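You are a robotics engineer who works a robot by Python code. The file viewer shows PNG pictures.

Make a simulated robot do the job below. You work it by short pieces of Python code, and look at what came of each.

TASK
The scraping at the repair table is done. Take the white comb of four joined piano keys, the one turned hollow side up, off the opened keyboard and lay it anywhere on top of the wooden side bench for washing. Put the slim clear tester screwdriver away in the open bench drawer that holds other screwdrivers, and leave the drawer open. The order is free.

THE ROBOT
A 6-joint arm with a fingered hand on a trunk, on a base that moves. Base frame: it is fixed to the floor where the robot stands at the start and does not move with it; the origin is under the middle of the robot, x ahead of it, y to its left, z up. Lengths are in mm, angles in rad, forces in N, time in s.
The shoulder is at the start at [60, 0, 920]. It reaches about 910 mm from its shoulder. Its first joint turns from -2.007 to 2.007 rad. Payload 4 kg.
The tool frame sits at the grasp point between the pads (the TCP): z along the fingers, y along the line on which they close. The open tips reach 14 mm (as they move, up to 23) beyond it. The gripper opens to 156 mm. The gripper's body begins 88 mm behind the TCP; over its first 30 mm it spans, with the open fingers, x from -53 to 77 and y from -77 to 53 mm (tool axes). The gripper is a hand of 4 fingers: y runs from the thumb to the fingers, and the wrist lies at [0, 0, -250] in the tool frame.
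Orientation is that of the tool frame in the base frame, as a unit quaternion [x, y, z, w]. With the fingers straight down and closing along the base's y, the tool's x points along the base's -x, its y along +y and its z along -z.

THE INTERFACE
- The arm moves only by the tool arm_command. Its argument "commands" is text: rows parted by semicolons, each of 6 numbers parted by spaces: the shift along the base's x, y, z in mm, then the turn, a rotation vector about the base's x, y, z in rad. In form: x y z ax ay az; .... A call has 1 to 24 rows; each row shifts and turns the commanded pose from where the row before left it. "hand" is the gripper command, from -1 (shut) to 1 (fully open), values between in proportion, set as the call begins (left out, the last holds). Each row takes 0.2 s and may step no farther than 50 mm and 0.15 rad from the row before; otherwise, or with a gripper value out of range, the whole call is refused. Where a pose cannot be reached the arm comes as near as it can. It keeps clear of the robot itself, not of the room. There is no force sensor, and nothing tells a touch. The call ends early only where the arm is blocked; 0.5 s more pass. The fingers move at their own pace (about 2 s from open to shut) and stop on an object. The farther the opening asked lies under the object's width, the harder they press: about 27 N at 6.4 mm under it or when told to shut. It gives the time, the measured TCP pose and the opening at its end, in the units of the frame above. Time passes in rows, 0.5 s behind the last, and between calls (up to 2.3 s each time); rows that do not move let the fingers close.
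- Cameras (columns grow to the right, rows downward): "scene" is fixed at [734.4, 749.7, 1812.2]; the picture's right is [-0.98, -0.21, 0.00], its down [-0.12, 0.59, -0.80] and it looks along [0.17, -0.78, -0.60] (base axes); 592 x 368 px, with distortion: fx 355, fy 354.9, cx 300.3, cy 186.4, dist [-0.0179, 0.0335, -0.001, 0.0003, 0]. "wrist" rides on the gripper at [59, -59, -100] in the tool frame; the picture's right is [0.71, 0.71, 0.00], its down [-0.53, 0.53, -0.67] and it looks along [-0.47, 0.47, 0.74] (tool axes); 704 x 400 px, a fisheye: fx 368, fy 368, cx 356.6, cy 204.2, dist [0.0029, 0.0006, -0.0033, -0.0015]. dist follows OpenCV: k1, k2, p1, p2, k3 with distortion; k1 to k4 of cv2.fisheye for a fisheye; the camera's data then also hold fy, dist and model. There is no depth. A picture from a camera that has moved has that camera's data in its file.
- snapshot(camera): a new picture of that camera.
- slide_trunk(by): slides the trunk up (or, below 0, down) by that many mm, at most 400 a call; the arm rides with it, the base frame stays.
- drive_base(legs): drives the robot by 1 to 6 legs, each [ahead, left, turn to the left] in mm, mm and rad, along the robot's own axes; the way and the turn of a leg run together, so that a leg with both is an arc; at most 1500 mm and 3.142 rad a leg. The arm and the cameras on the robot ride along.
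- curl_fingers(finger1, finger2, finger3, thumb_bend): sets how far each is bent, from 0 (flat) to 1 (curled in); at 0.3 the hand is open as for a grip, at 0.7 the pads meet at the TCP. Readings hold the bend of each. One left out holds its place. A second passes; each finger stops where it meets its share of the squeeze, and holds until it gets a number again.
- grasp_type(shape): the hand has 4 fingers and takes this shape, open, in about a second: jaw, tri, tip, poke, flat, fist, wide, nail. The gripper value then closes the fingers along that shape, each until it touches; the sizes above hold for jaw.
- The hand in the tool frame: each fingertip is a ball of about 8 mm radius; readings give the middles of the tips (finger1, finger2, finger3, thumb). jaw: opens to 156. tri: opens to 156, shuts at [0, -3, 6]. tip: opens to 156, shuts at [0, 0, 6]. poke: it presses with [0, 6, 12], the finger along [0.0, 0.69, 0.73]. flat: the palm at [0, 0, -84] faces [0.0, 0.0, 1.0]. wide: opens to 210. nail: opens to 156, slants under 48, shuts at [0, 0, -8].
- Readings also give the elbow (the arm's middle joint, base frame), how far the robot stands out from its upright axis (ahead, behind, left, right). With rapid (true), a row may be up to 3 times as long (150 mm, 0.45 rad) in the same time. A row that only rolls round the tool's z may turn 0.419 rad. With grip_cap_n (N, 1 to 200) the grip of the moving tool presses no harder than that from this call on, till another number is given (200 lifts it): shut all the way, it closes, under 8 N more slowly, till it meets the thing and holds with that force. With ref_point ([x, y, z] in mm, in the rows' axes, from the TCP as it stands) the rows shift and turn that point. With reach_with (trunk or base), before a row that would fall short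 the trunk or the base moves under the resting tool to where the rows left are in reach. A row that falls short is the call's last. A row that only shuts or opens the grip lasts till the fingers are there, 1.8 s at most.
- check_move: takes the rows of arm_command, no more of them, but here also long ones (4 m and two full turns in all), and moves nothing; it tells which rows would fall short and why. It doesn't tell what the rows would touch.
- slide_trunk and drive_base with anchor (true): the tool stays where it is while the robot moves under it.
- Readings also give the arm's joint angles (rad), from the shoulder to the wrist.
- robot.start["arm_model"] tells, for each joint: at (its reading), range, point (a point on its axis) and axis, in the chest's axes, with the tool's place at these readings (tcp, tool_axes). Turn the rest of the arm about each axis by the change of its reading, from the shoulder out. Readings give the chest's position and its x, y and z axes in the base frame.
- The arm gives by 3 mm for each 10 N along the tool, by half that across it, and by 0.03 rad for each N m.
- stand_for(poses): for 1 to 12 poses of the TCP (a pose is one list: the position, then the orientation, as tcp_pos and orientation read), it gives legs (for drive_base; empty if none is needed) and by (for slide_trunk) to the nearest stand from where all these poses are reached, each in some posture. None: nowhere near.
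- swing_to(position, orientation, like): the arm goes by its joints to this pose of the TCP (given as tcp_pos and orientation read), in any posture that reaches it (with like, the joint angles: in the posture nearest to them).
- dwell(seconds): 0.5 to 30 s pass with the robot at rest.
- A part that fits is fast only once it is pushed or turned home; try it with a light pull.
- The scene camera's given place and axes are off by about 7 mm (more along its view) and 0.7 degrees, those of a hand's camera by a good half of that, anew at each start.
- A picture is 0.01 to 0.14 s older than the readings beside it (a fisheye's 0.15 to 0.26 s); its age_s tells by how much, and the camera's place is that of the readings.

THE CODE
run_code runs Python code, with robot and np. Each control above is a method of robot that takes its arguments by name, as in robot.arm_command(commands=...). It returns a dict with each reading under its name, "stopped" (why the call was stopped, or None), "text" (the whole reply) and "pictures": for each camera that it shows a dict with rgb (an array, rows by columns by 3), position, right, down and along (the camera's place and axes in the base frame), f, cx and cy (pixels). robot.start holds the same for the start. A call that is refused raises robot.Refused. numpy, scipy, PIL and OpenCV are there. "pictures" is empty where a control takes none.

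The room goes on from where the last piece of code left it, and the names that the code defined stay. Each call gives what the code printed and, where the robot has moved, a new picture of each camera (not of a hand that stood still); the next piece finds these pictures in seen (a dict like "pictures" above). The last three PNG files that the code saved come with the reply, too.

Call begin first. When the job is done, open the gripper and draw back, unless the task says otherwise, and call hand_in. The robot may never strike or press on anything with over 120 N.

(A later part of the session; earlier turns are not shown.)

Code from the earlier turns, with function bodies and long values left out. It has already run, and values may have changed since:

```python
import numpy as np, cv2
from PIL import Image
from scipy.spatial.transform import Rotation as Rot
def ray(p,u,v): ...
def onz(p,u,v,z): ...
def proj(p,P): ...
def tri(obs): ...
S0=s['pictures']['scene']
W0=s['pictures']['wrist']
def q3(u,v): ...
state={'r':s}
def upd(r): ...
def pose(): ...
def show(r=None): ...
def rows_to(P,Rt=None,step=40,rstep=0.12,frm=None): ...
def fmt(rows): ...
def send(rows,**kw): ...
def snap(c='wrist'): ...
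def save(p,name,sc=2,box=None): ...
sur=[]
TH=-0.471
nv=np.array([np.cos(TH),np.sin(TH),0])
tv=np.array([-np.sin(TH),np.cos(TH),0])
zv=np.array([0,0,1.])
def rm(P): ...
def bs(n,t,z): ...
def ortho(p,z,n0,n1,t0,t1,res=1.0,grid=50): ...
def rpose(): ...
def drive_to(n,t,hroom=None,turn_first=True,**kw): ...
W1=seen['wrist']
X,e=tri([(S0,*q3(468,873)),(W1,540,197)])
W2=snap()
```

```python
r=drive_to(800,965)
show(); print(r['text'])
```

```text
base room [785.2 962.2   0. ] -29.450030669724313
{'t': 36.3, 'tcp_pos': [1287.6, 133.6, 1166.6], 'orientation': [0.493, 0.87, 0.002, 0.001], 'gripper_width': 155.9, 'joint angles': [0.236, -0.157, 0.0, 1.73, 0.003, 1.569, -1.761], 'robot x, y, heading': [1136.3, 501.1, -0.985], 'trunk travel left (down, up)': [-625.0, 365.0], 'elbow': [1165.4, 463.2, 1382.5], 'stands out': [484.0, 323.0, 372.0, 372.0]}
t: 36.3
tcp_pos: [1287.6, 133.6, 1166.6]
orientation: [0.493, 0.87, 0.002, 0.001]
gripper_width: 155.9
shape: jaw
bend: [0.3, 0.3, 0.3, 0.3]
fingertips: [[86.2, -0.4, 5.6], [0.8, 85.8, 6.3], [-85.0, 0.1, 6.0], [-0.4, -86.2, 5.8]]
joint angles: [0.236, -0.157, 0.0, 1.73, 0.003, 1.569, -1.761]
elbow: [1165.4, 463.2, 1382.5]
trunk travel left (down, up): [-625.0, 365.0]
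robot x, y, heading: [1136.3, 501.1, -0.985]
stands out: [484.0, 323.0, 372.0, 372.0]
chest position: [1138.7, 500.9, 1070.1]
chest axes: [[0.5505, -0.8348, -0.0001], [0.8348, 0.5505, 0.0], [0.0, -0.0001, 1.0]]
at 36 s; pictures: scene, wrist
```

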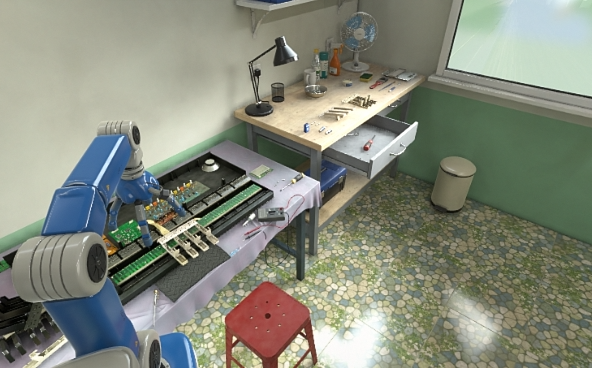

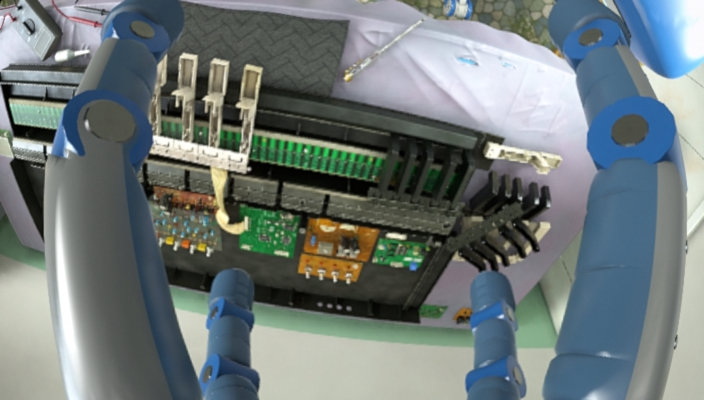

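```python
def Rdown(a_deg):
    a=np.radians(a_deg)+TH
    y=np.array([np.cos(a),np.sin(a),0]);z=np.array([0,0,-1.]);x=np.cross(y,z)
    return Rot.from_matrix(np.c_[x,y,z])
def go(n,t,z,Rt=None,step=40,rstep=0.12,check=True,**kw):
    rows=rows_to(bs(n,t,z),Rt,step,rstep)
    r=send(rows,**kw)
    p,R=pose(); e=np.linalg.norm(p-bs(n,t,z))
    print('tcp',rm(p),'err %.1f'%e,'' if Rt is None else 'rot err %.3f'%np.linalg.norm((Rt*R.inv()).as_rotvec()),'w',r['gripper_width'],r['joint angles'])
    return r
def chk(n,t,z,Rt=None):
    rows=rows_to(bs(n,t,z),Rt,1e6,1e6)
    r=robot.check_move(commands=fmt(rows)); print(r['text']); return r
def look():
    upd(robot.dwell(seconds=0.5)); return snap()
chk(1230,520,980,Rdown(45))
go(1230,520,980,Rdown(45)); C1=look(); save(C1,'c1.png')
go(1280,590,960,Rdown(-25)); C2=look(); save(C2,'c2.png')
```

```text
every row is in reach
fingertips at the last pose, as now bent (base frame): [[1305.0, -12.0, 975.0], [1413.0, -68.0, 975.0], [1358.0, -176.0, 975.0], [1250.0, -121.0, 975.0]]
tcp [1229.5  523.3  982.6] err 4.2 rot err 0.007 w 155.9 [0.291, 0.663, 0.0, 1.187, -0.005, 1.292, -1.59]
tcp [1279.   587.1  959.6] err 3.1 rot err 0.011 w 155.9 [0.154, 0.654, 0.0, 1.264, 0.007, 1.218, -0.232]
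at 42 s; pictures: scene, wrist, c1.png, c2.png
```

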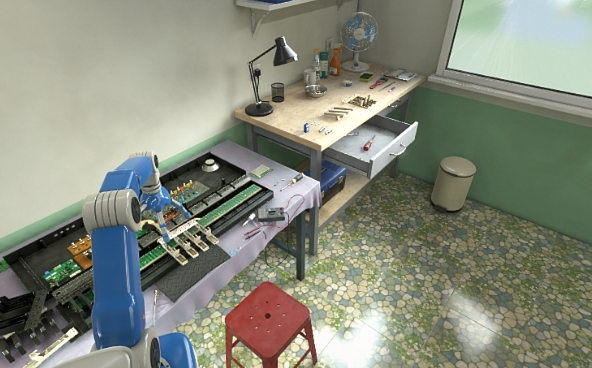

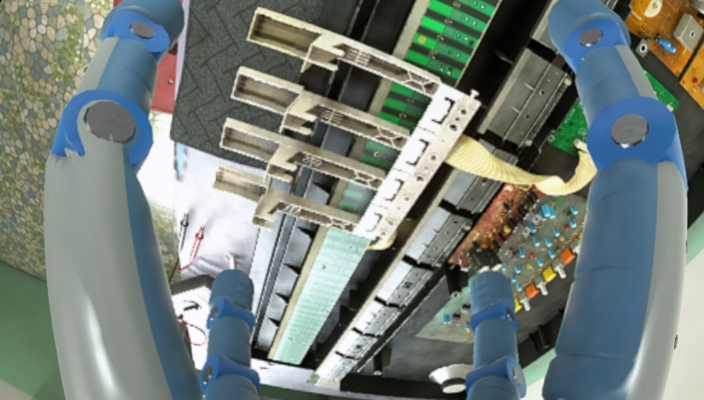

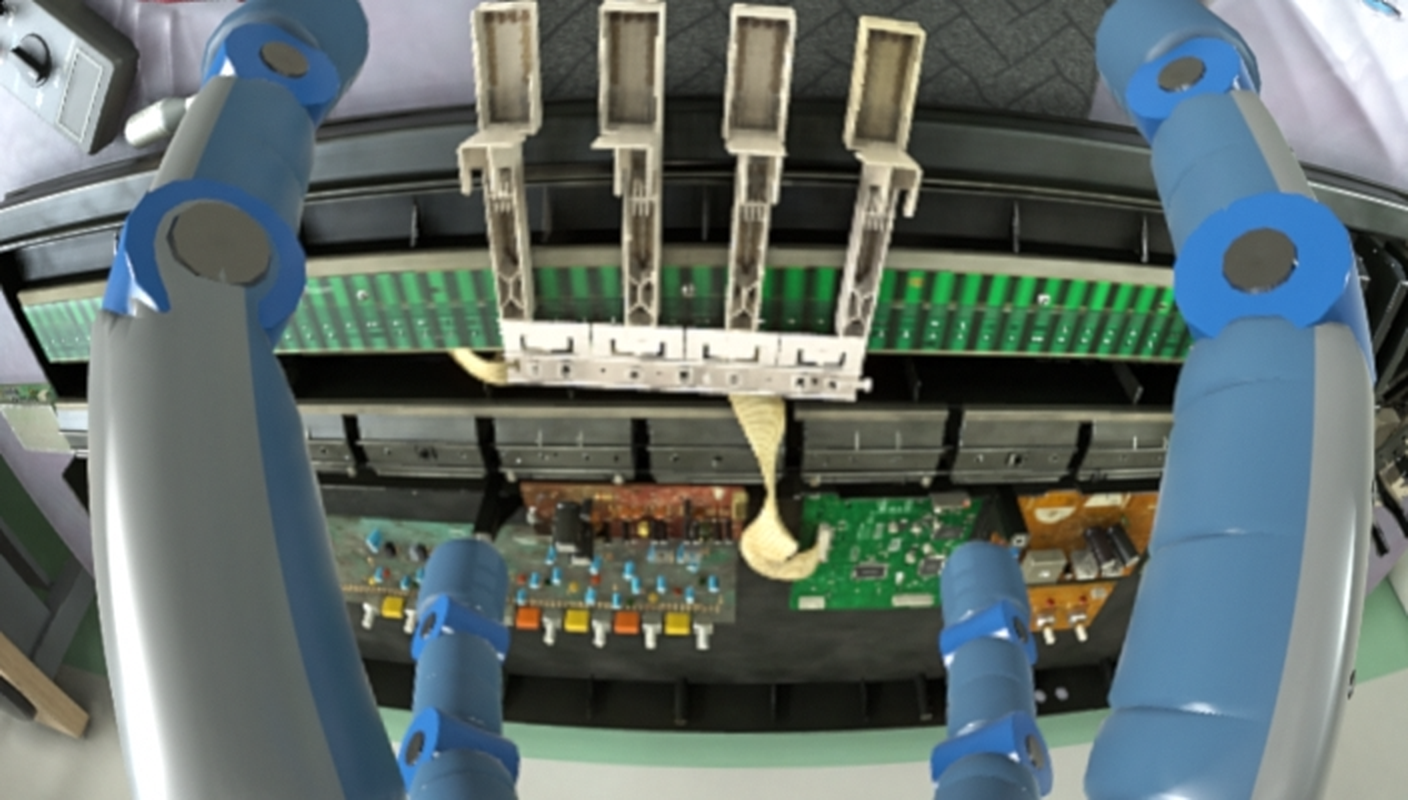

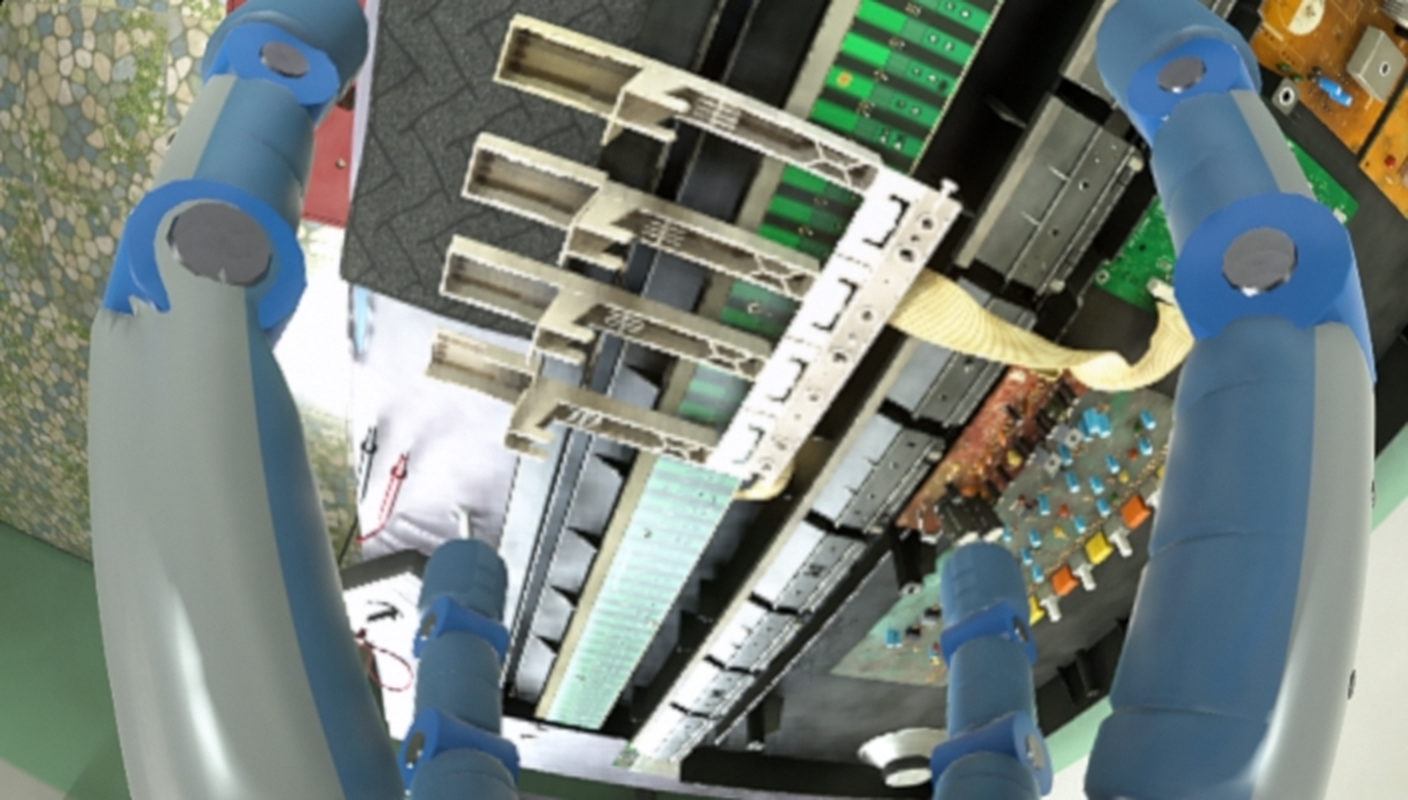

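```python
def q(u,v,sc=2,box=(0,0)): return (u+.5)/sc-.5+box[0],(v+.5)/sc-.5+box[1]
def T2(name,*obs):
    X,e=tri([(p,*q(u,v)) for p,u,v in obs]); print(name,rm(X),e); return X
T2('A front outer',(C1,924,28),(C2,515,16))
T2('A front inner',(C1,862,16),(C2,494,80))
T2('B front l',(C1,795,9),(C2,479,133))
T2('B front r',(C1,732,6),(C2,463,193))
T2('C front l',(C1,664,3),(C2,455,237))
T2('C front r',(C1,603,3),(C2,440,293))
T2('D front l',(C1,537,3),(C2,438,330))
T2('D front r',(C1,472,8),(C2,427,372))
T2('peg',(C1,868,385),(C2,948,186))
T2('hole',(C1,685,375),(C2,840,357))
T2('hole2',(C1,800,381),(C2,907,254))
T2('hookA top',(C1,921,170),(C2,625,88))
T2('hookA end',(C1,910,215),(C2,675,125))
T2('pcb yellow',(C1,916,282),(C2,845,78))
T2('pcb screw',(C1,688,290),(C2,757,308))
T2('spine A corner',(C1,866,340),(C2,880,165))
T2('spine D corner',(C1,503,321),(C2,708,466))
go(1190,500,930,Rdown(45)); C3=look(); save(C3,'c3.png',3,(150,0,560,300))
go(1250,660,900,Rdown(-45)); C4=look(); save(C4,'c4.png',3,(150,0,560,400))
```

```text
A front outer [1203.1  598.6  807.9] [2.1, 2.1]
A front inner [1200.9  574.4  808.6] [2.8, 2.8]
B front l [1199.6  550.6  804.7] [2.1, 2.1]
B front r [1198.6  527.3  809.7] [2.7, 2.7]
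C front l [1197.8  503.   803.7] [2.1, 2.1]
C front r [1196.3  481.4  813. ] [3.2, 3.2]
D front l [1196.   455.5  804.9] [3.3, 3.3]
D front r [1194.4  431.4  807.6] [2.7, 2.7]
peg [1366.8  593.8  819. ] [1.8, 1.8]
hole [1363.1  507.7  817.8] [2.5, 2.5]
hole2 [1366.7  561.5  817. ] [2.1, 2.1]
hookA top [1247.6  594.7  842.2] [1.6, 1.6]
hookA end [1264.1  590.8  848.2] [2.9, 2.9]
pcb yellow [1318.9  612.5  803.1] [1.7, 1.7]
pcb screw [1325.8  509.5  803.1] [2.4, 2.4]
spine A corner [1341.   590.1  817. ] [0.9, 0.9]
spine D corner [1333.8  425.4  815.1] [2.8, 2.8]
tcp [1192.1  498.4  929.9] err 2.6 rot err 0.005 w 155.9 [0.372, 0.684, 0.0, 1.299, -0.002, 1.159, -1.677]
tcp [1248.8  660.4  903.7] err 3.9 rot err 0.002 w 155.9 [0.07, 0.513, 0.0, 1.662, -0.003, 0.967, 0.201]
at 49 s; pictures: scene, wrist, c3.png, c4.png
```

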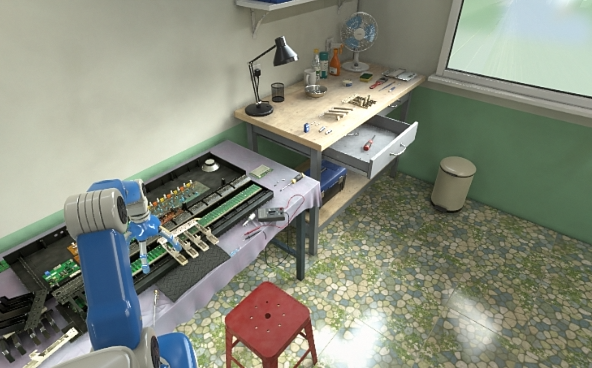

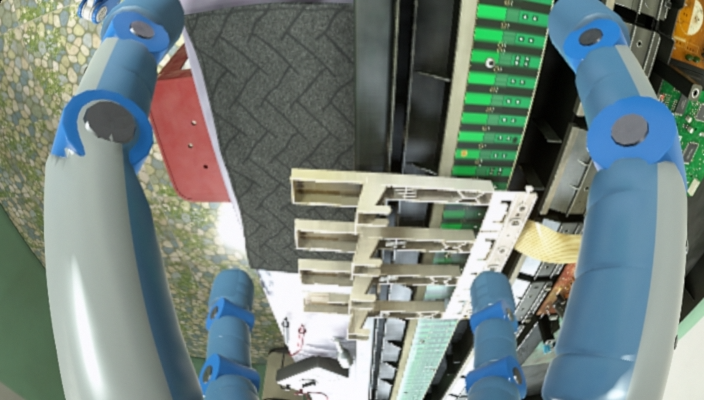

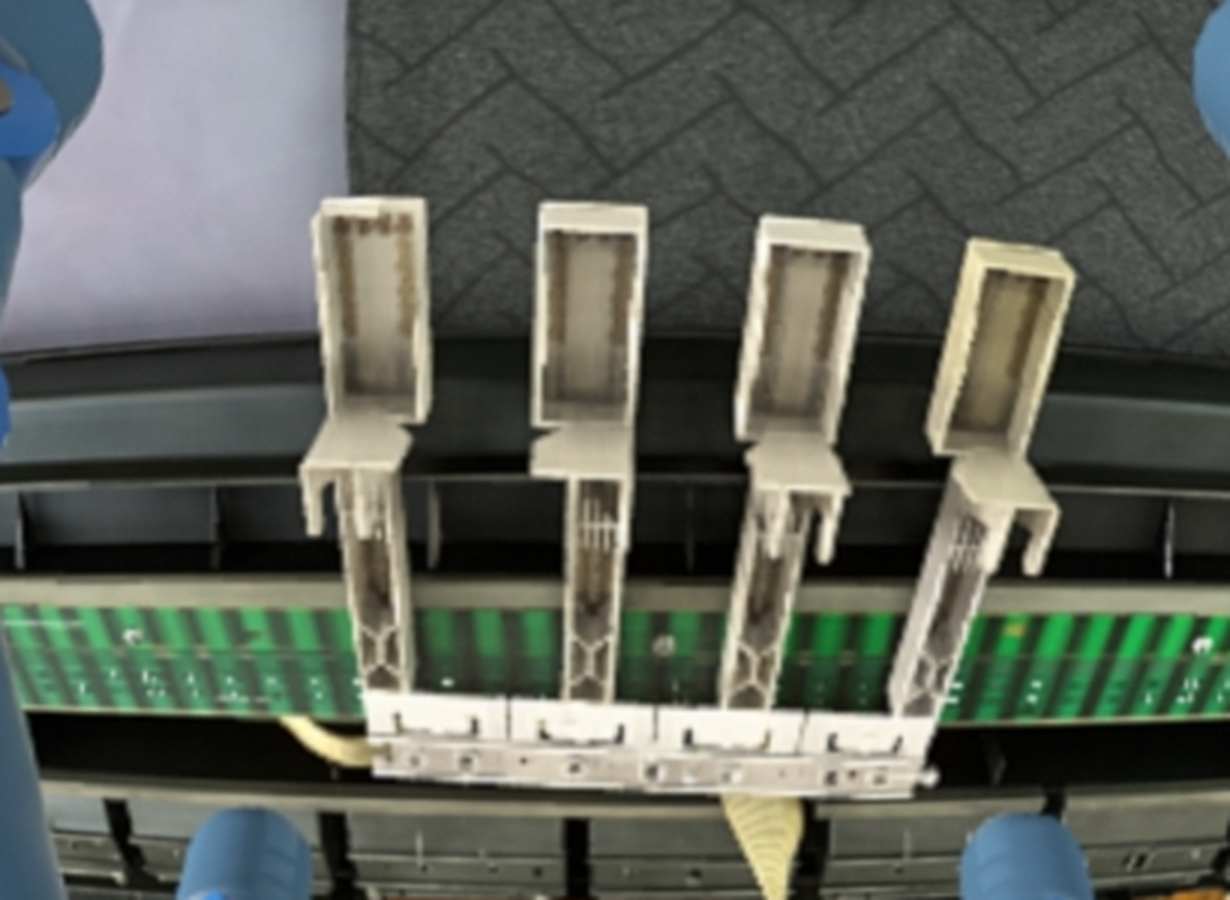

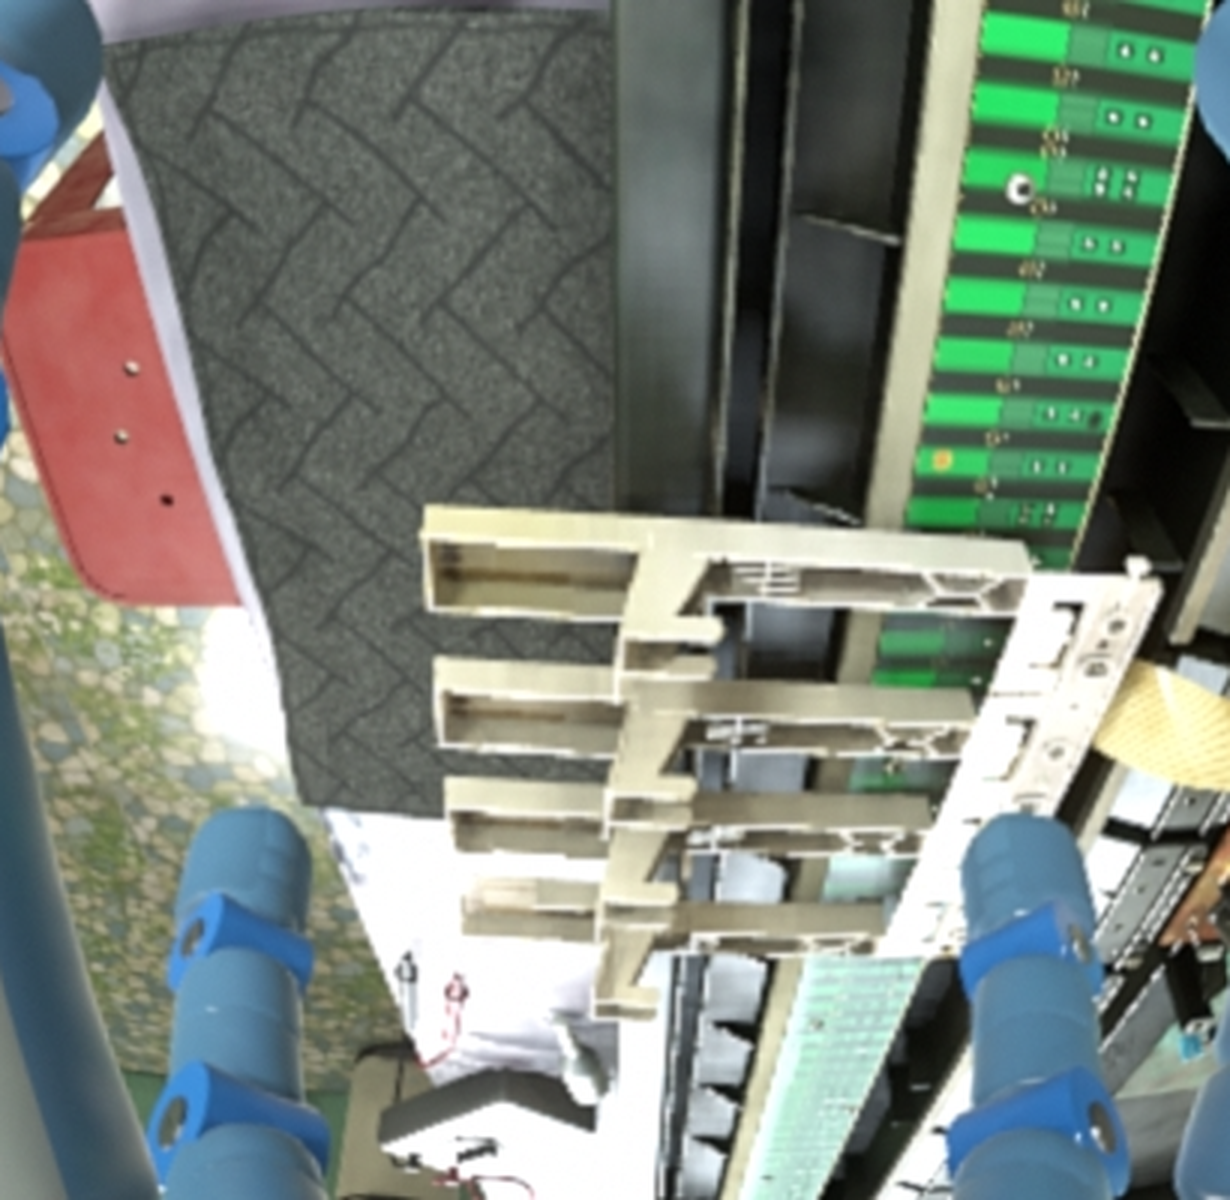

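```python
go(1240,680,930,Rdown(-45))
go(1170,790,900,Rdown(-45)); D1=look(); 
go(1130,750,900,Rdown(45)); D2=look();
go(1150,710,900,Rdown(115)); D3=look();
save(D1,'d1.png');save(D2,'d2.png');save(D3,'d3.png')
```

```text
tcp [1240.6  678.5  929.8] err 1.6 rot err 0.003 w 155.9 [0.047, 0.422, 0.0, 1.719, -0.002, 1.002, 0.222]
tcp [1170.   794.4  895.4] err 6.4 rot err 0.004 w 155.9 [-0.12, 0.164, 0.0, 2.199, -0.003, 0.778, 0.391]
tcp [1127.5  747.4  902.1] err 4.2 rot err 0.003 w 155.9 [0.052, 0.115, 0.0, 2.241, 0.0, 0.789, -1.354]
tcp [1152.   711.2  897.1] err 3.7 rot err 0.005 w 155.9 [0.106, 0.229, 0.0, 2.105, 0.003, 0.805, -2.635]
at 59 s; pictures: scene, wrist, d1.png, d2.png, d3.png
```

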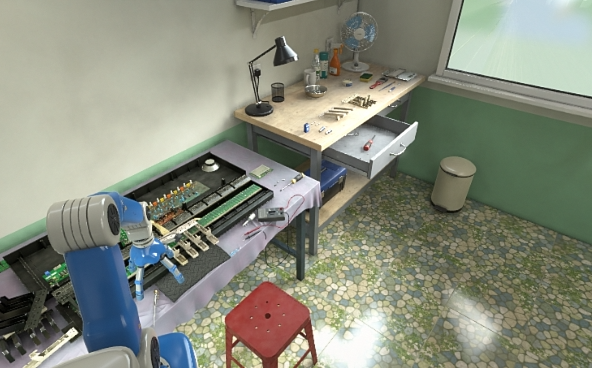

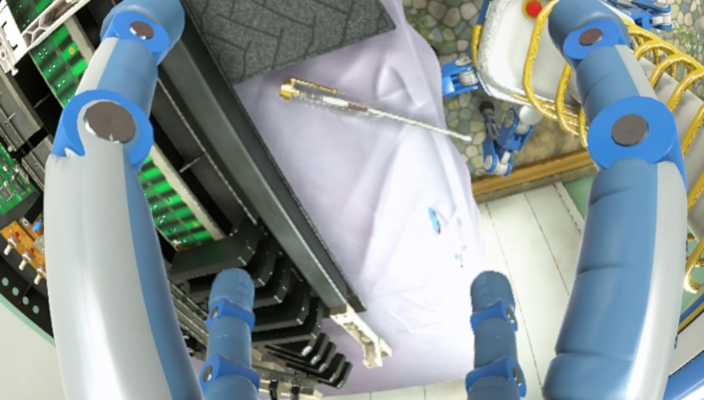

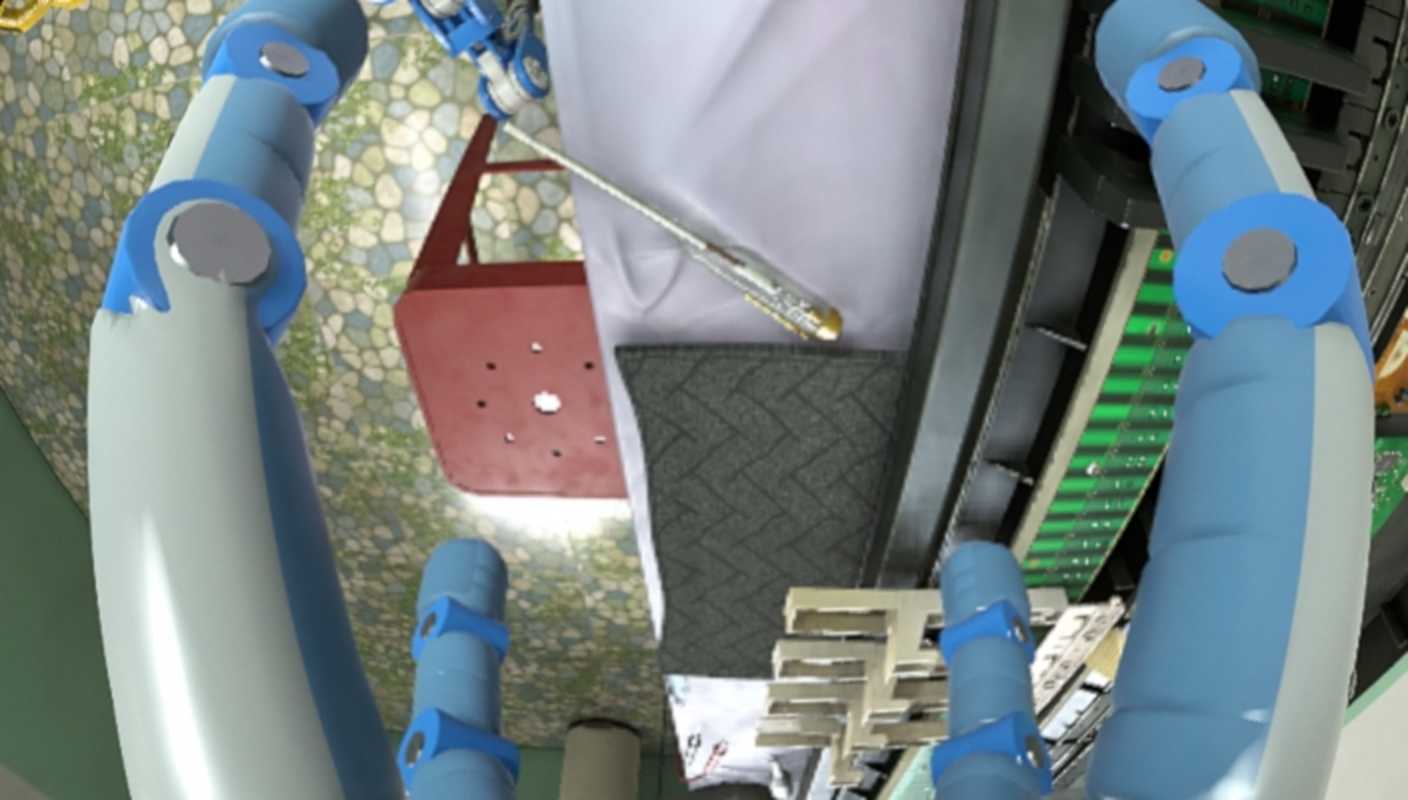

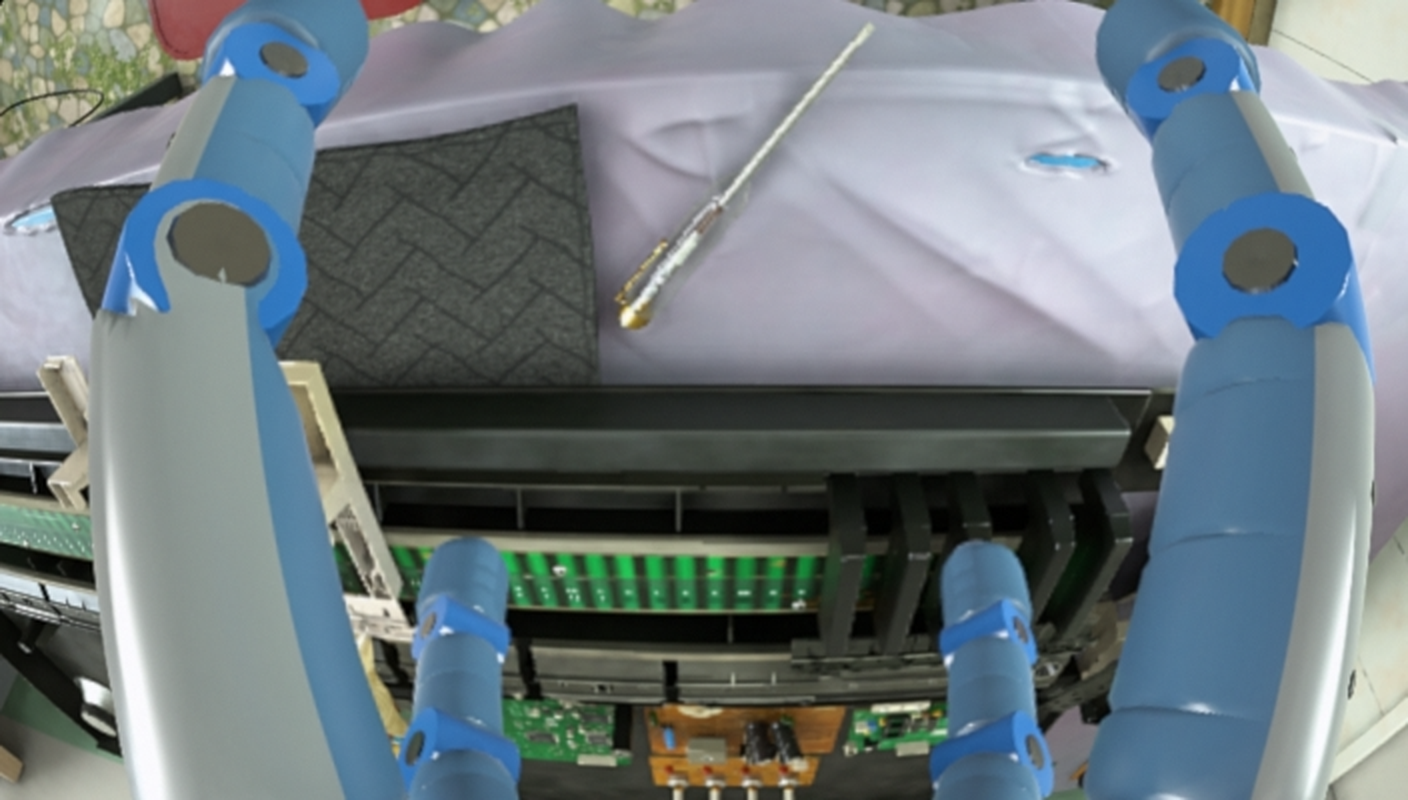

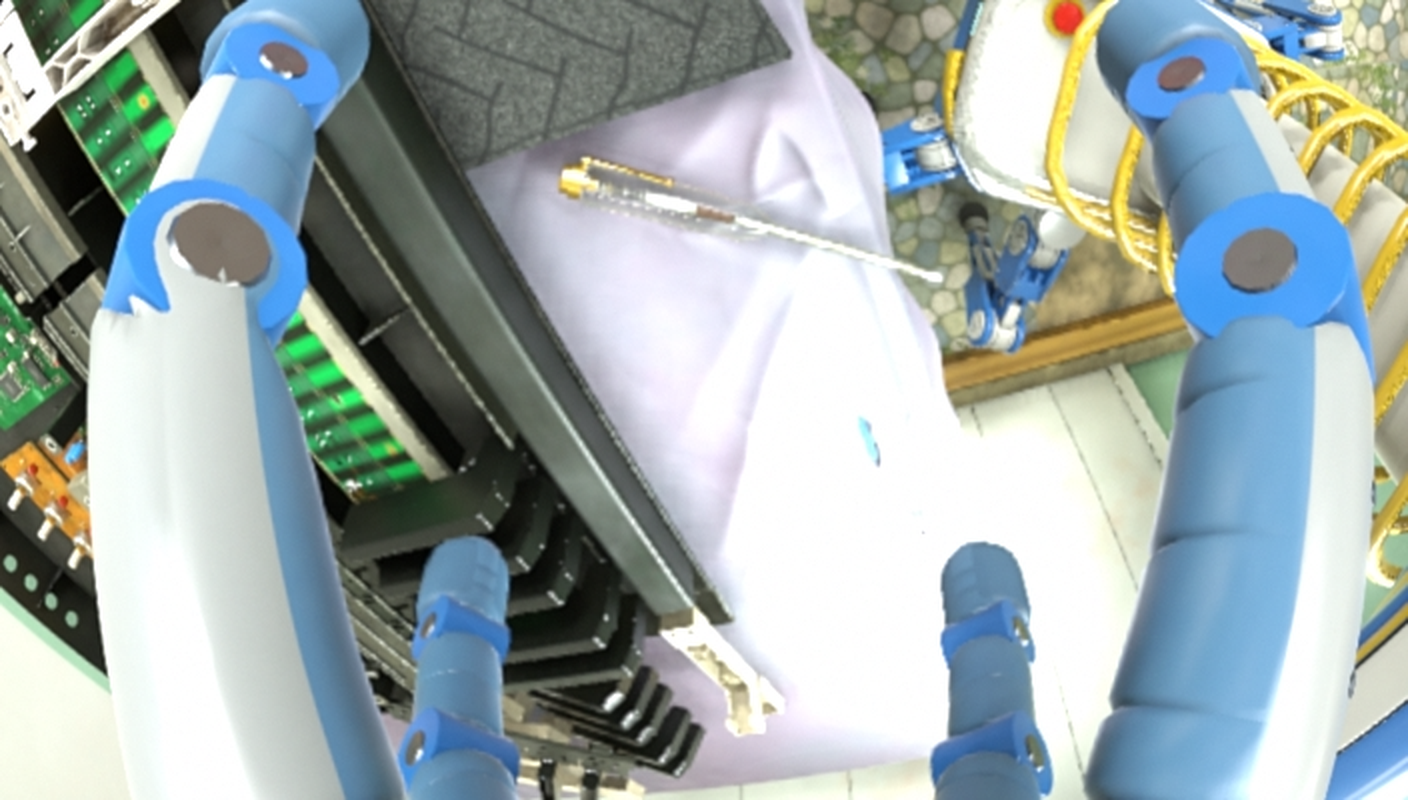

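```python
from scipy.optimize import least_squares
import itertools
def corr(p,c):
    M=np.c_[p['right'],p['down'],p['along']]
    M2=M@Rot.from_rotvec(c[:3]).as_matrix()
    o=dict(p); o['position']=np.array(p['position'])+M@c[3:6]; o['right'],o['down'],o['along']=M2.T
    return o
mask=np.full((400,704),255,np.uint8)
for poly in ([(95,0),(190,0),(160,110),(160,190),(205,400),(55,400),(40,160)],[(200,400),(205,262),(258,262),(265,400)],[(462,400),(468,264),(520,264),(532,400)],[(540,0),(620,0),(692,150),(692,400),(535,400),(580,140)]):
    cv2.fillPoly(mask,[np.array(poly)],0)
sift=cv2.SIFT_create(contrastThreshold=0.02)
def feats(p,z,n0,n1,t0,t1,res=0.6):
    ns=np.arange(n1,n0,-res);ts=np.arange(t1,t0,-res);T,N=np.meshgrid(ts,ns)
    P=N[...,None]*nv+T[...,None]*tv+z*zv
    uv=proj(p,P.reshape(-1,3)).reshape(N.shape+(2,)).astype(np.float32)
    g=cv2.remap(cv2.cvtColor(p['rgb'],cv2.COLOR_RGB2GRAY),uv[...,0],uv[...,1],cv2.INTER_CUBIC)
    m=cv2.erode(cv2.remap(mask,uv[...,0],uv[...,1],cv2.INTER_NEAREST),np.ones((11,11),np.uint8))
    g=cv2.createCLAHE(2.0,(8,8)).apply(g)
    k,d=sift.detectAndCompute(g,m)
    xy=np.array([x.pt for x in k])
    P=(n1-xy[:,1:2]*res)*nv+(t1-xy[:,0:1]*res)*tv+z*zv
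    return proj(p,P),d,P
views=[C1,C2,C3,C4,D1,D2,D3]
F=[feats(p,780,1080,1650,330,950) for p in views]
pairs=[]
bf=cv2.BFMatcher()
for i,j in itertools.combinations(range(len(views)),2):
    ms=bf.knnMatch(F[i][1],F[j][1],k=2);c=0
    for a,b in ms:
        if a.distance<0.8*b.distance and np.linalg.norm(F[i][2][a.queryIdx]-F[j][2][a.trainIdx])<60:
            u1=F[i][0][a.queryIdx];u2=F[j][0][a.trainIdx]
            X,e=tri([(views[i],*u1),(views[j],*u2)])
            if e[0]<6 and 735<X[2]<860: pairs.append((i,j,u1,u2));c+=1
    print(i,j,c,end=' | ')
def camdir(p,u,v):
    o,d=ray(p,u,v); return np.c_[p['right'],p['down'],p['along']].T@d
I=np.array([a[0] for a in pairs]);J=np.array([a[1] for a in pairs])
d1=np.array([camdir(views[a[0]],*a[2]) for a in pairs]);d2=np.array([camdir(views[a[1]],*a[3]) for a in pairs])
def res(c):
    V=[corr(p,c) for p in views];O=np.array([p['position'] for p in V]);M=np.array([np.c_[p['right'],p['down'],p['along']] for p in V])
    a=np.einsum('nij,nj->ni',M[I],d1);b=np.einsum('nij,nj->ni',M[J],d2);n=np.cross(a,b);n/=np.linalg.norm(n,axis=1)[:,None]
    return np.r_[np.sum((O[I]-O[J])*n,1),c[:3]/0.007*0.7,c[3:]/4*0.7]
sol=least_squares(res,np.zeros(6),loss='soft_l1',f_scale=0.7,x_scale=[.01,.01,.01,4,4,4])
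print('\n',len(pairs),np.median(abs(res(np.zeros(6)))),np.median(abs(sol.fun)),['%.4f'%x for x in sol.x])
print(['%.4f'%x for x in np.sqrt(np.diag(np.linalg.inv(sol.jac.T@sol.jac)))*0.7])
CAL=sol.x
```

```text
0 1 59 | 0 2 244 | 0 3 91 | 0 4 43 | 0 5 45 | 0 6 71 | 1 2 103 | 1 3 128 | 1 4 20 | 1 5 4 | 1 6 27 | 2 3 162 | 2 4 47 | 2 5 86 | 2 6 43 | 3 4 103 | 3 5 209 | 3 6 172 | 4 5 78 | 4 6 30 | 5 6 88 | 
 1853 3.983946212767904 0.6101511464382033 ['0.0203', '0.0038', '-0.0019', '-5.4726', '-2.2363', '11.7433']
['0.0007', '0.0007', '0.0003', '0.2085', '3.4457', '3.8096']
at 59 s; pictures: none, as the robot has not moved
```

```python
def tilt(R,axis_deg,ang_deg):
    a=np.radians(axis_deg)+TH
    return Rot.from_rotvec(np.radians(ang_deg)*np.array([np.cos(a),np.sin(a),0]))*R
go(1160,690,920,Rdown(45))
R=tilt(Rdown(45),90,30)   # fingers lean back toward the robot: camera looks nearly straight down
go(1150,690,900,R); D4=look()
R=tilt(Rdown(45),0,-22)
go(1160,680,910,R); D5=look()
R=tilt(Rdown(-45),0,28)
go(1200,690,920,R); D6=look()
save(D4,'d4.png');save(D5,'d5.png');save(D6,'d6.png')
```

```text
tcp [1158.9  689.8  922.6] err 2.8 rot err 0.002 w 155.9 [0.134, 0.236, 0.0, 2.012, 0.002, 0.894, -1.44]
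tcp [1152.   689.8  901. ] err 2.3 rot err 0.005 w 155.9 [-0.005, 0.595, 0.0, 1.644, -0.248, 1.374, -1.189]
tcp [1160.   677.8  909.4] err 2.3 rot err 0.004 w 155.9 [-0.054, 0.18, 0.0, 2.199, -0.576, 0.67, -0.808]
tcp [1199.9  691.6  919.1] err 1.8 rot err 0.009 w 155.9 [0.267, 0.585, 0.0, 1.592, 0.346, 1.346, -0.136]
at 70 s; pictures: scene, wrist, d4.png, d5.png, d6.png
```

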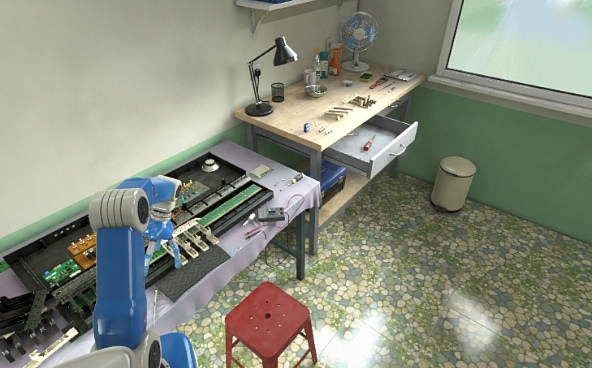

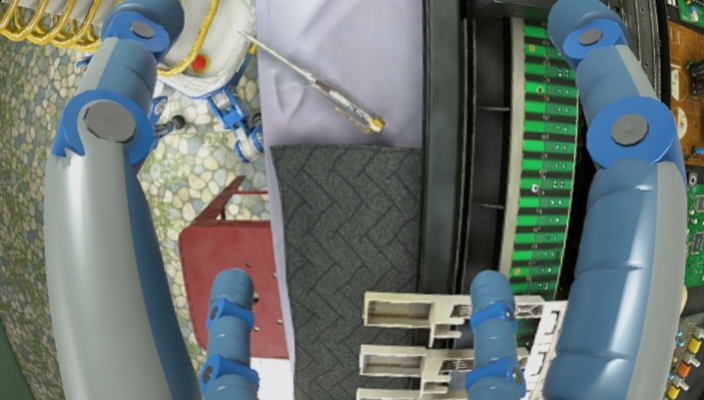

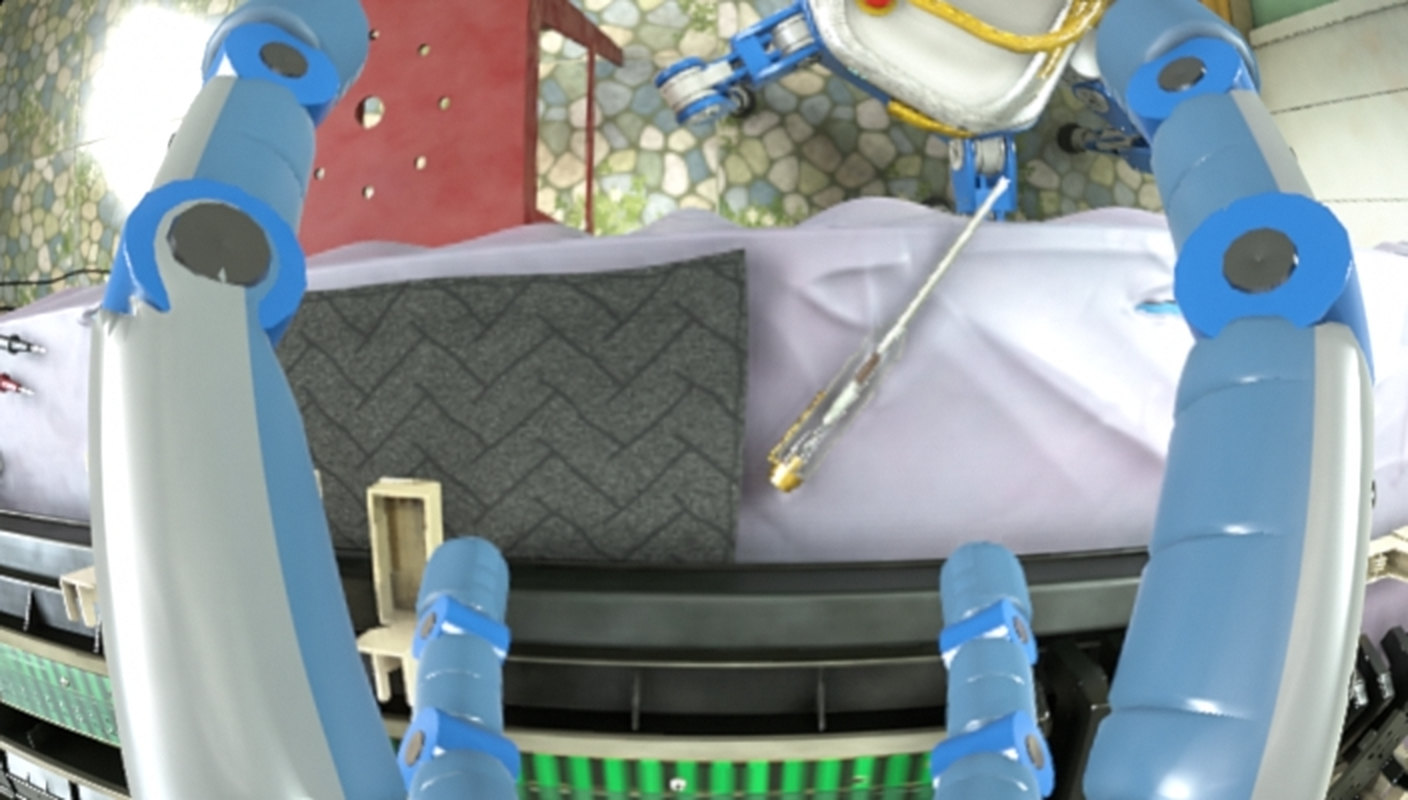

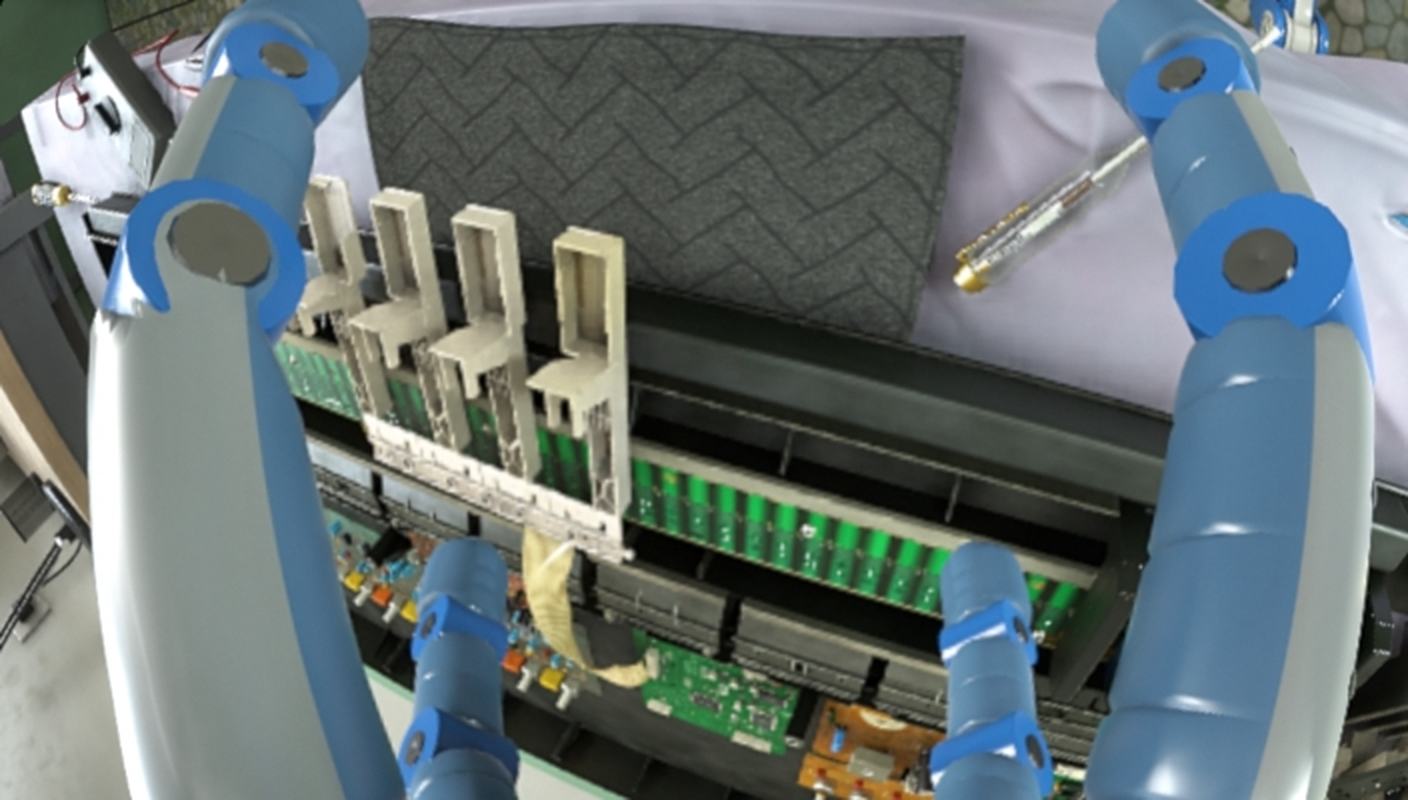

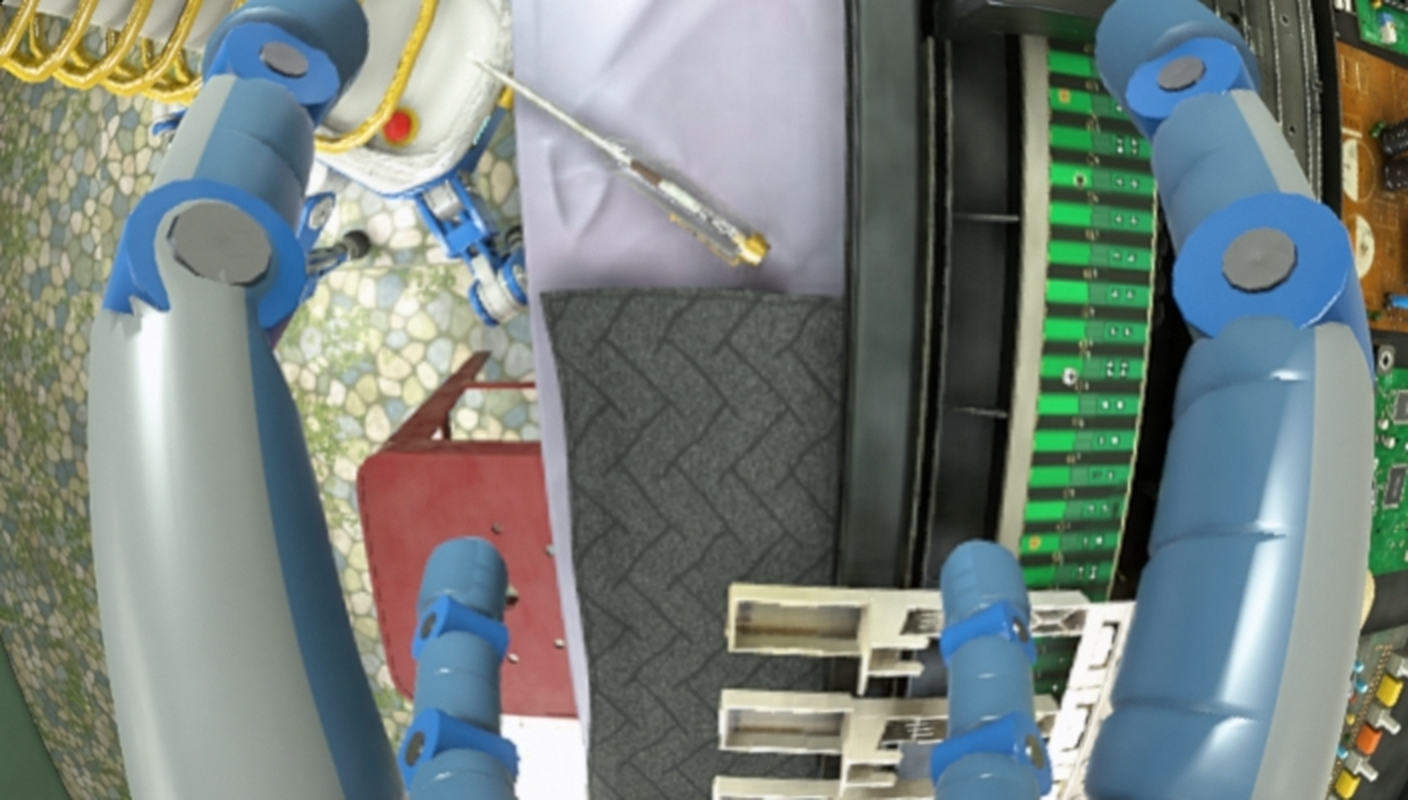

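```python
views=[C1,C2,C3,C4,D1,D2,D3,D4,D5,D6]
F=[feats(p,780,1080,1650,330,950) for p in views]
pairs=[]
for i,j in itertools.combinations(range(len(views)),2):
    ms=bf.knnMatch(F[i][1],F[j][1],k=2)
    vi,vj=corr(views[i],CAL),corr(views[j],CAL)
    for a,b in ms:
        if a.distance<0.75*b.distance and np.linalg.norm(F[i][2][a.queryIdx]-F[j][2][a.trainIdx])<60:
            u1=F[i][0][a.queryIdx];u2=F[j][0][a.trainIdx]
            X,e=tri([(vi,*u1),(vj,*u2)])
            if e[0]<4 and 725<X[2]<860: pairs.append((i,j,u1,u2))
I=np.array([a[0] for a in pairs]);J=np.array([a[1] for a in pairs])
d1=np.array([camdir(views[a[0]],*a[2]) for a in pairs]);d2=np.array([camdir(views[a[1]],*a[3]) for a in pairs])
NV=len(views)
def res2(x):
    c=x[:6];dv=x[6:].reshape(NV,6)
    V=[corr(p,c+dv[k]) for k,p in enumerate(views)];O=np.array([p['position'] for p in V]);M=np.array([np.c_[p['right'],p['down'],p['along']] for p in V])
    a=np.einsum('nij,nj->ni',M[I],d1);b=np.einsum('nij,nj->ni',M[J],d2);n=np.cross(a,b);n/=np.linalg.norm(n,axis=1)[:,None]
    e=np.sum((O[I]-O[J])*n,1)/0.5
    e=np.sign(e)*np.sqrt(np.log1p(e*e))*0.5
    return np.r_[e,c[:3]/0.01,c[3:]/5,(dv[:,:3]/0.002).ravel(),(dv[:,3:]/0.5).ravel()]
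sol=least_squares(res2,np.r_[CAL,np.zeros(6*NV)],x_scale=np.tile([.01,.01,.01,4,4,4],NV+1))
print(len(pairs),np.median(abs(sol.fun[:len(pairs)])),['%.4f'%x for x in sol.x[:6]])
print(['%.4f'%x for x in np.sqrt(np.diag(np.linalg.inv(sol.jac.T@sol.jac)))[:6]])
dv=sol.x[6:].reshape(NV,6);print(dv*[1000,1000,1000,1,1,1])
CAL=sol.x[:6].copy()
VV=[corr(p,CAL+dv[k]) for k,p in enumerate(views)]
c1,c2,c3,c4,e1,e2,e3,e4,e5,e6=VV
T2('mat corner',(e1,616,346),(e2,577,104),(e3,791,56),(e4,745,250),(e5,964,36),(e6,541,293))
T2('mat/kbd',(e1,905,353),(e2,598,384),(e3,467,172),(e4,735,562),(e5,908,340))
T2('tip',(e1,503,123),(e2,871,25),(e3,942,277),(e4,1005,180),(e6,471,58))
T2('cap',(e1,828,324),(e2,633,316),(e3,572,181),(e4,786,476),(e5,968,279),(e6,755,249))
T2('resistor',(e1,722,255),(e2,706,218),(e3,714,214),(e4,868,367),(e5,1075,197),(e6,646,173))
Ps=np.array([rm(tri([(VV[i],*u1),(VV[j],*u2)])[0]) for i,j,u1,u2 in pairs])
m=(Ps[:,0]<1195)&(Ps[:,1]>605)&(Ps[:,1]<700);print('mat z',np.percentile(Ps[m,2],[25,50,75]),m.sum())
m=(Ps[:,0]<1220)&(Ps[:,1]>760);print('cloth z',np.percentile(Ps[m,2],[25,50,75]),m.sum())
m=(Ps[:,0]>1310)&(Ps[:,0]<1355)&(Ps[:,1]>605)&(Ps[:,1]<760);print('pcb z',np.percentile(Ps[m,2],[25,50,75]),m.sum())
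```

```text
5201 0.16055991529837876 ['0.0096', '-0.0048', '-0.0085', '-2.5809', '-1.1125', '6.3066']
['0.0013', '0.0014', '0.0017', '0.3609', '0.5546', '0.7929']
[[-0.6  2.6  0.7  0.6  0.2 -0.6]
 [ 1.1  0.2  1.4  0.5 -0.4  0.4]
 [ 0.3 -1.1  0.1 -0.2 -0.4  0.1]
 [-1.2  0.3  0.3  0.1  0.2 -0.3]
 [-0.5 -2.2 -0.6 -0.3  0.1  0.4]
 [ 2.4  0.2 -0.3 -0.1 -0.5  0.3]
 [-1.7 -1.7 -0.3 -0.3  0.4  0.1]
 [ 0.6  0.3 -0.6 -0.  -0.1  0. ]
 [-0.7 -0.5 -1.6 -0.5  0.3 -0.5]
 [ 0.5  1.7  0.5  0.2  0.2  0.2]]
mat corner [1125.1  697.4  753.3] [0.4, 0.5, 0.7, 0.4, 0.5, 1.1]
mat/kbd [1244.5  695.8  755.5] [1.9, 1.7, 0.7, 0.5, 0.8]
tip [1095.   794.5  757. ] [1.2, 0.5, 0.7, 0.6, 2.2]
cap [1208.9  713.3  759.3] [0.4, 0.4, 0.2, 0.8, 0.8, 0.2]
resistor [1167.7  742.5  758.9] [0.6, 1.0, 0.2, 0.8, 1.3, 0.2]
mat z [755.6 756.2 757.2] 1805
cloth z [754.5 757.9 759.4] 29
pcb z [797.5 797.8 798.2] 224
at 70 s; pictures: none, as the robot has not moved
```

```python
go(1170,740,920,Rdown(54.5))
def fs(r): print(r['shape'],r['gripper_width'],r['bend'],r['fingertips'])
r=upd(robot.grasp_type(shape='tip'));fs(r)
r=upd(robot.arm_command(commands='0 0 0 0 0 0',hand=-0.15));fs(r);save(look(),'t1.png')
r=upd(robot.grasp_type(shape='nail'));fs(r)
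r=upd(robot.arm_command(commands='0 0 0 0 0 0',hand=-0.66));fs(r);print(r['text']);N1=look();save(N1,'t2.png')
Image.fromarray(ortho(e4,759,1070,1270,660,840,0.2,20)).save('o1.png')
```

```text
tcp [1170.7  741.   920.5] err 1.3 rot err 0.010 w 155.9 [0.016, 0.183, 0.0, 2.087, 0.009, 0.869, -1.496]
tip 156.0 [0.05, 0.3, 0.06, 0.23] [[113.7, -0.6, -10.0], [0.8, 85.8, 6.3], [-111.6, 0.3, -8.5], [-0.4, -86.2, 5.8]]
tip 65.6 [0.08, 0.54, 0.04, 0.53] [[110.1, -0.1, -6.9], [0.0, 39.4, 5.9], [-113.9, -0.4, -11.2], [-0.9, -39.6, 6.0]]
nail 155.1 [0.03, 0.3, 0.03, 0.31] [[114.3, 0.5, -11.2], [0.0, 85.0, 7.6], [-113.9, -0.4, -11.2], [0.5, -86.3, 6.7]]
nail 25.6 [0.05, 0.7, 0.0, 0.57] [[114.3, 0.5, -11.2], [-0.3, 19.9, -7.6], [-113.9, -0.4, -11.2], [0.2, -20.8, -7.6]]
t: 80.9
tcp_pos: [1379.8, 129.2, 920.7]
orientation: [0.517, 0.856, 0.004, 0.001]
gripper_width: 25.6
shape: nail
bend: [0.05, 0.7, 0.0, 0.57]
fingertips: [[114.3, 0.5, -11.2], [-0.3, 19.9, -7.6], [-113.9, -0.4, -11.2], [0.2, -20.8, -7.6]]
joint angles: [0.014, 0.185, 0.0, 2.086, 0.007, 0.871, -1.491]
elbow: [1223.8, 372.7, 1368.3]
joints allow a turn about the tool's z of: [4.363, -1.396]
trunk travel left (down, up): [-625.0, 365.0]
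robot x, y, heading: [1136.5, 501.0, -0.985]
stands out: [569.0, 323.0, 372.0, 372.0]
chest position: [1138.7, 502.8, 1070.1]
chest axes: [[0.5505, -0.8348, 0.0], [0.8348, 0.5505, 0.0], [0.0, 0.0, 1.0]]
at 81 s; pictures: scene, wrist, t1.png, t2.png, o1.png
```

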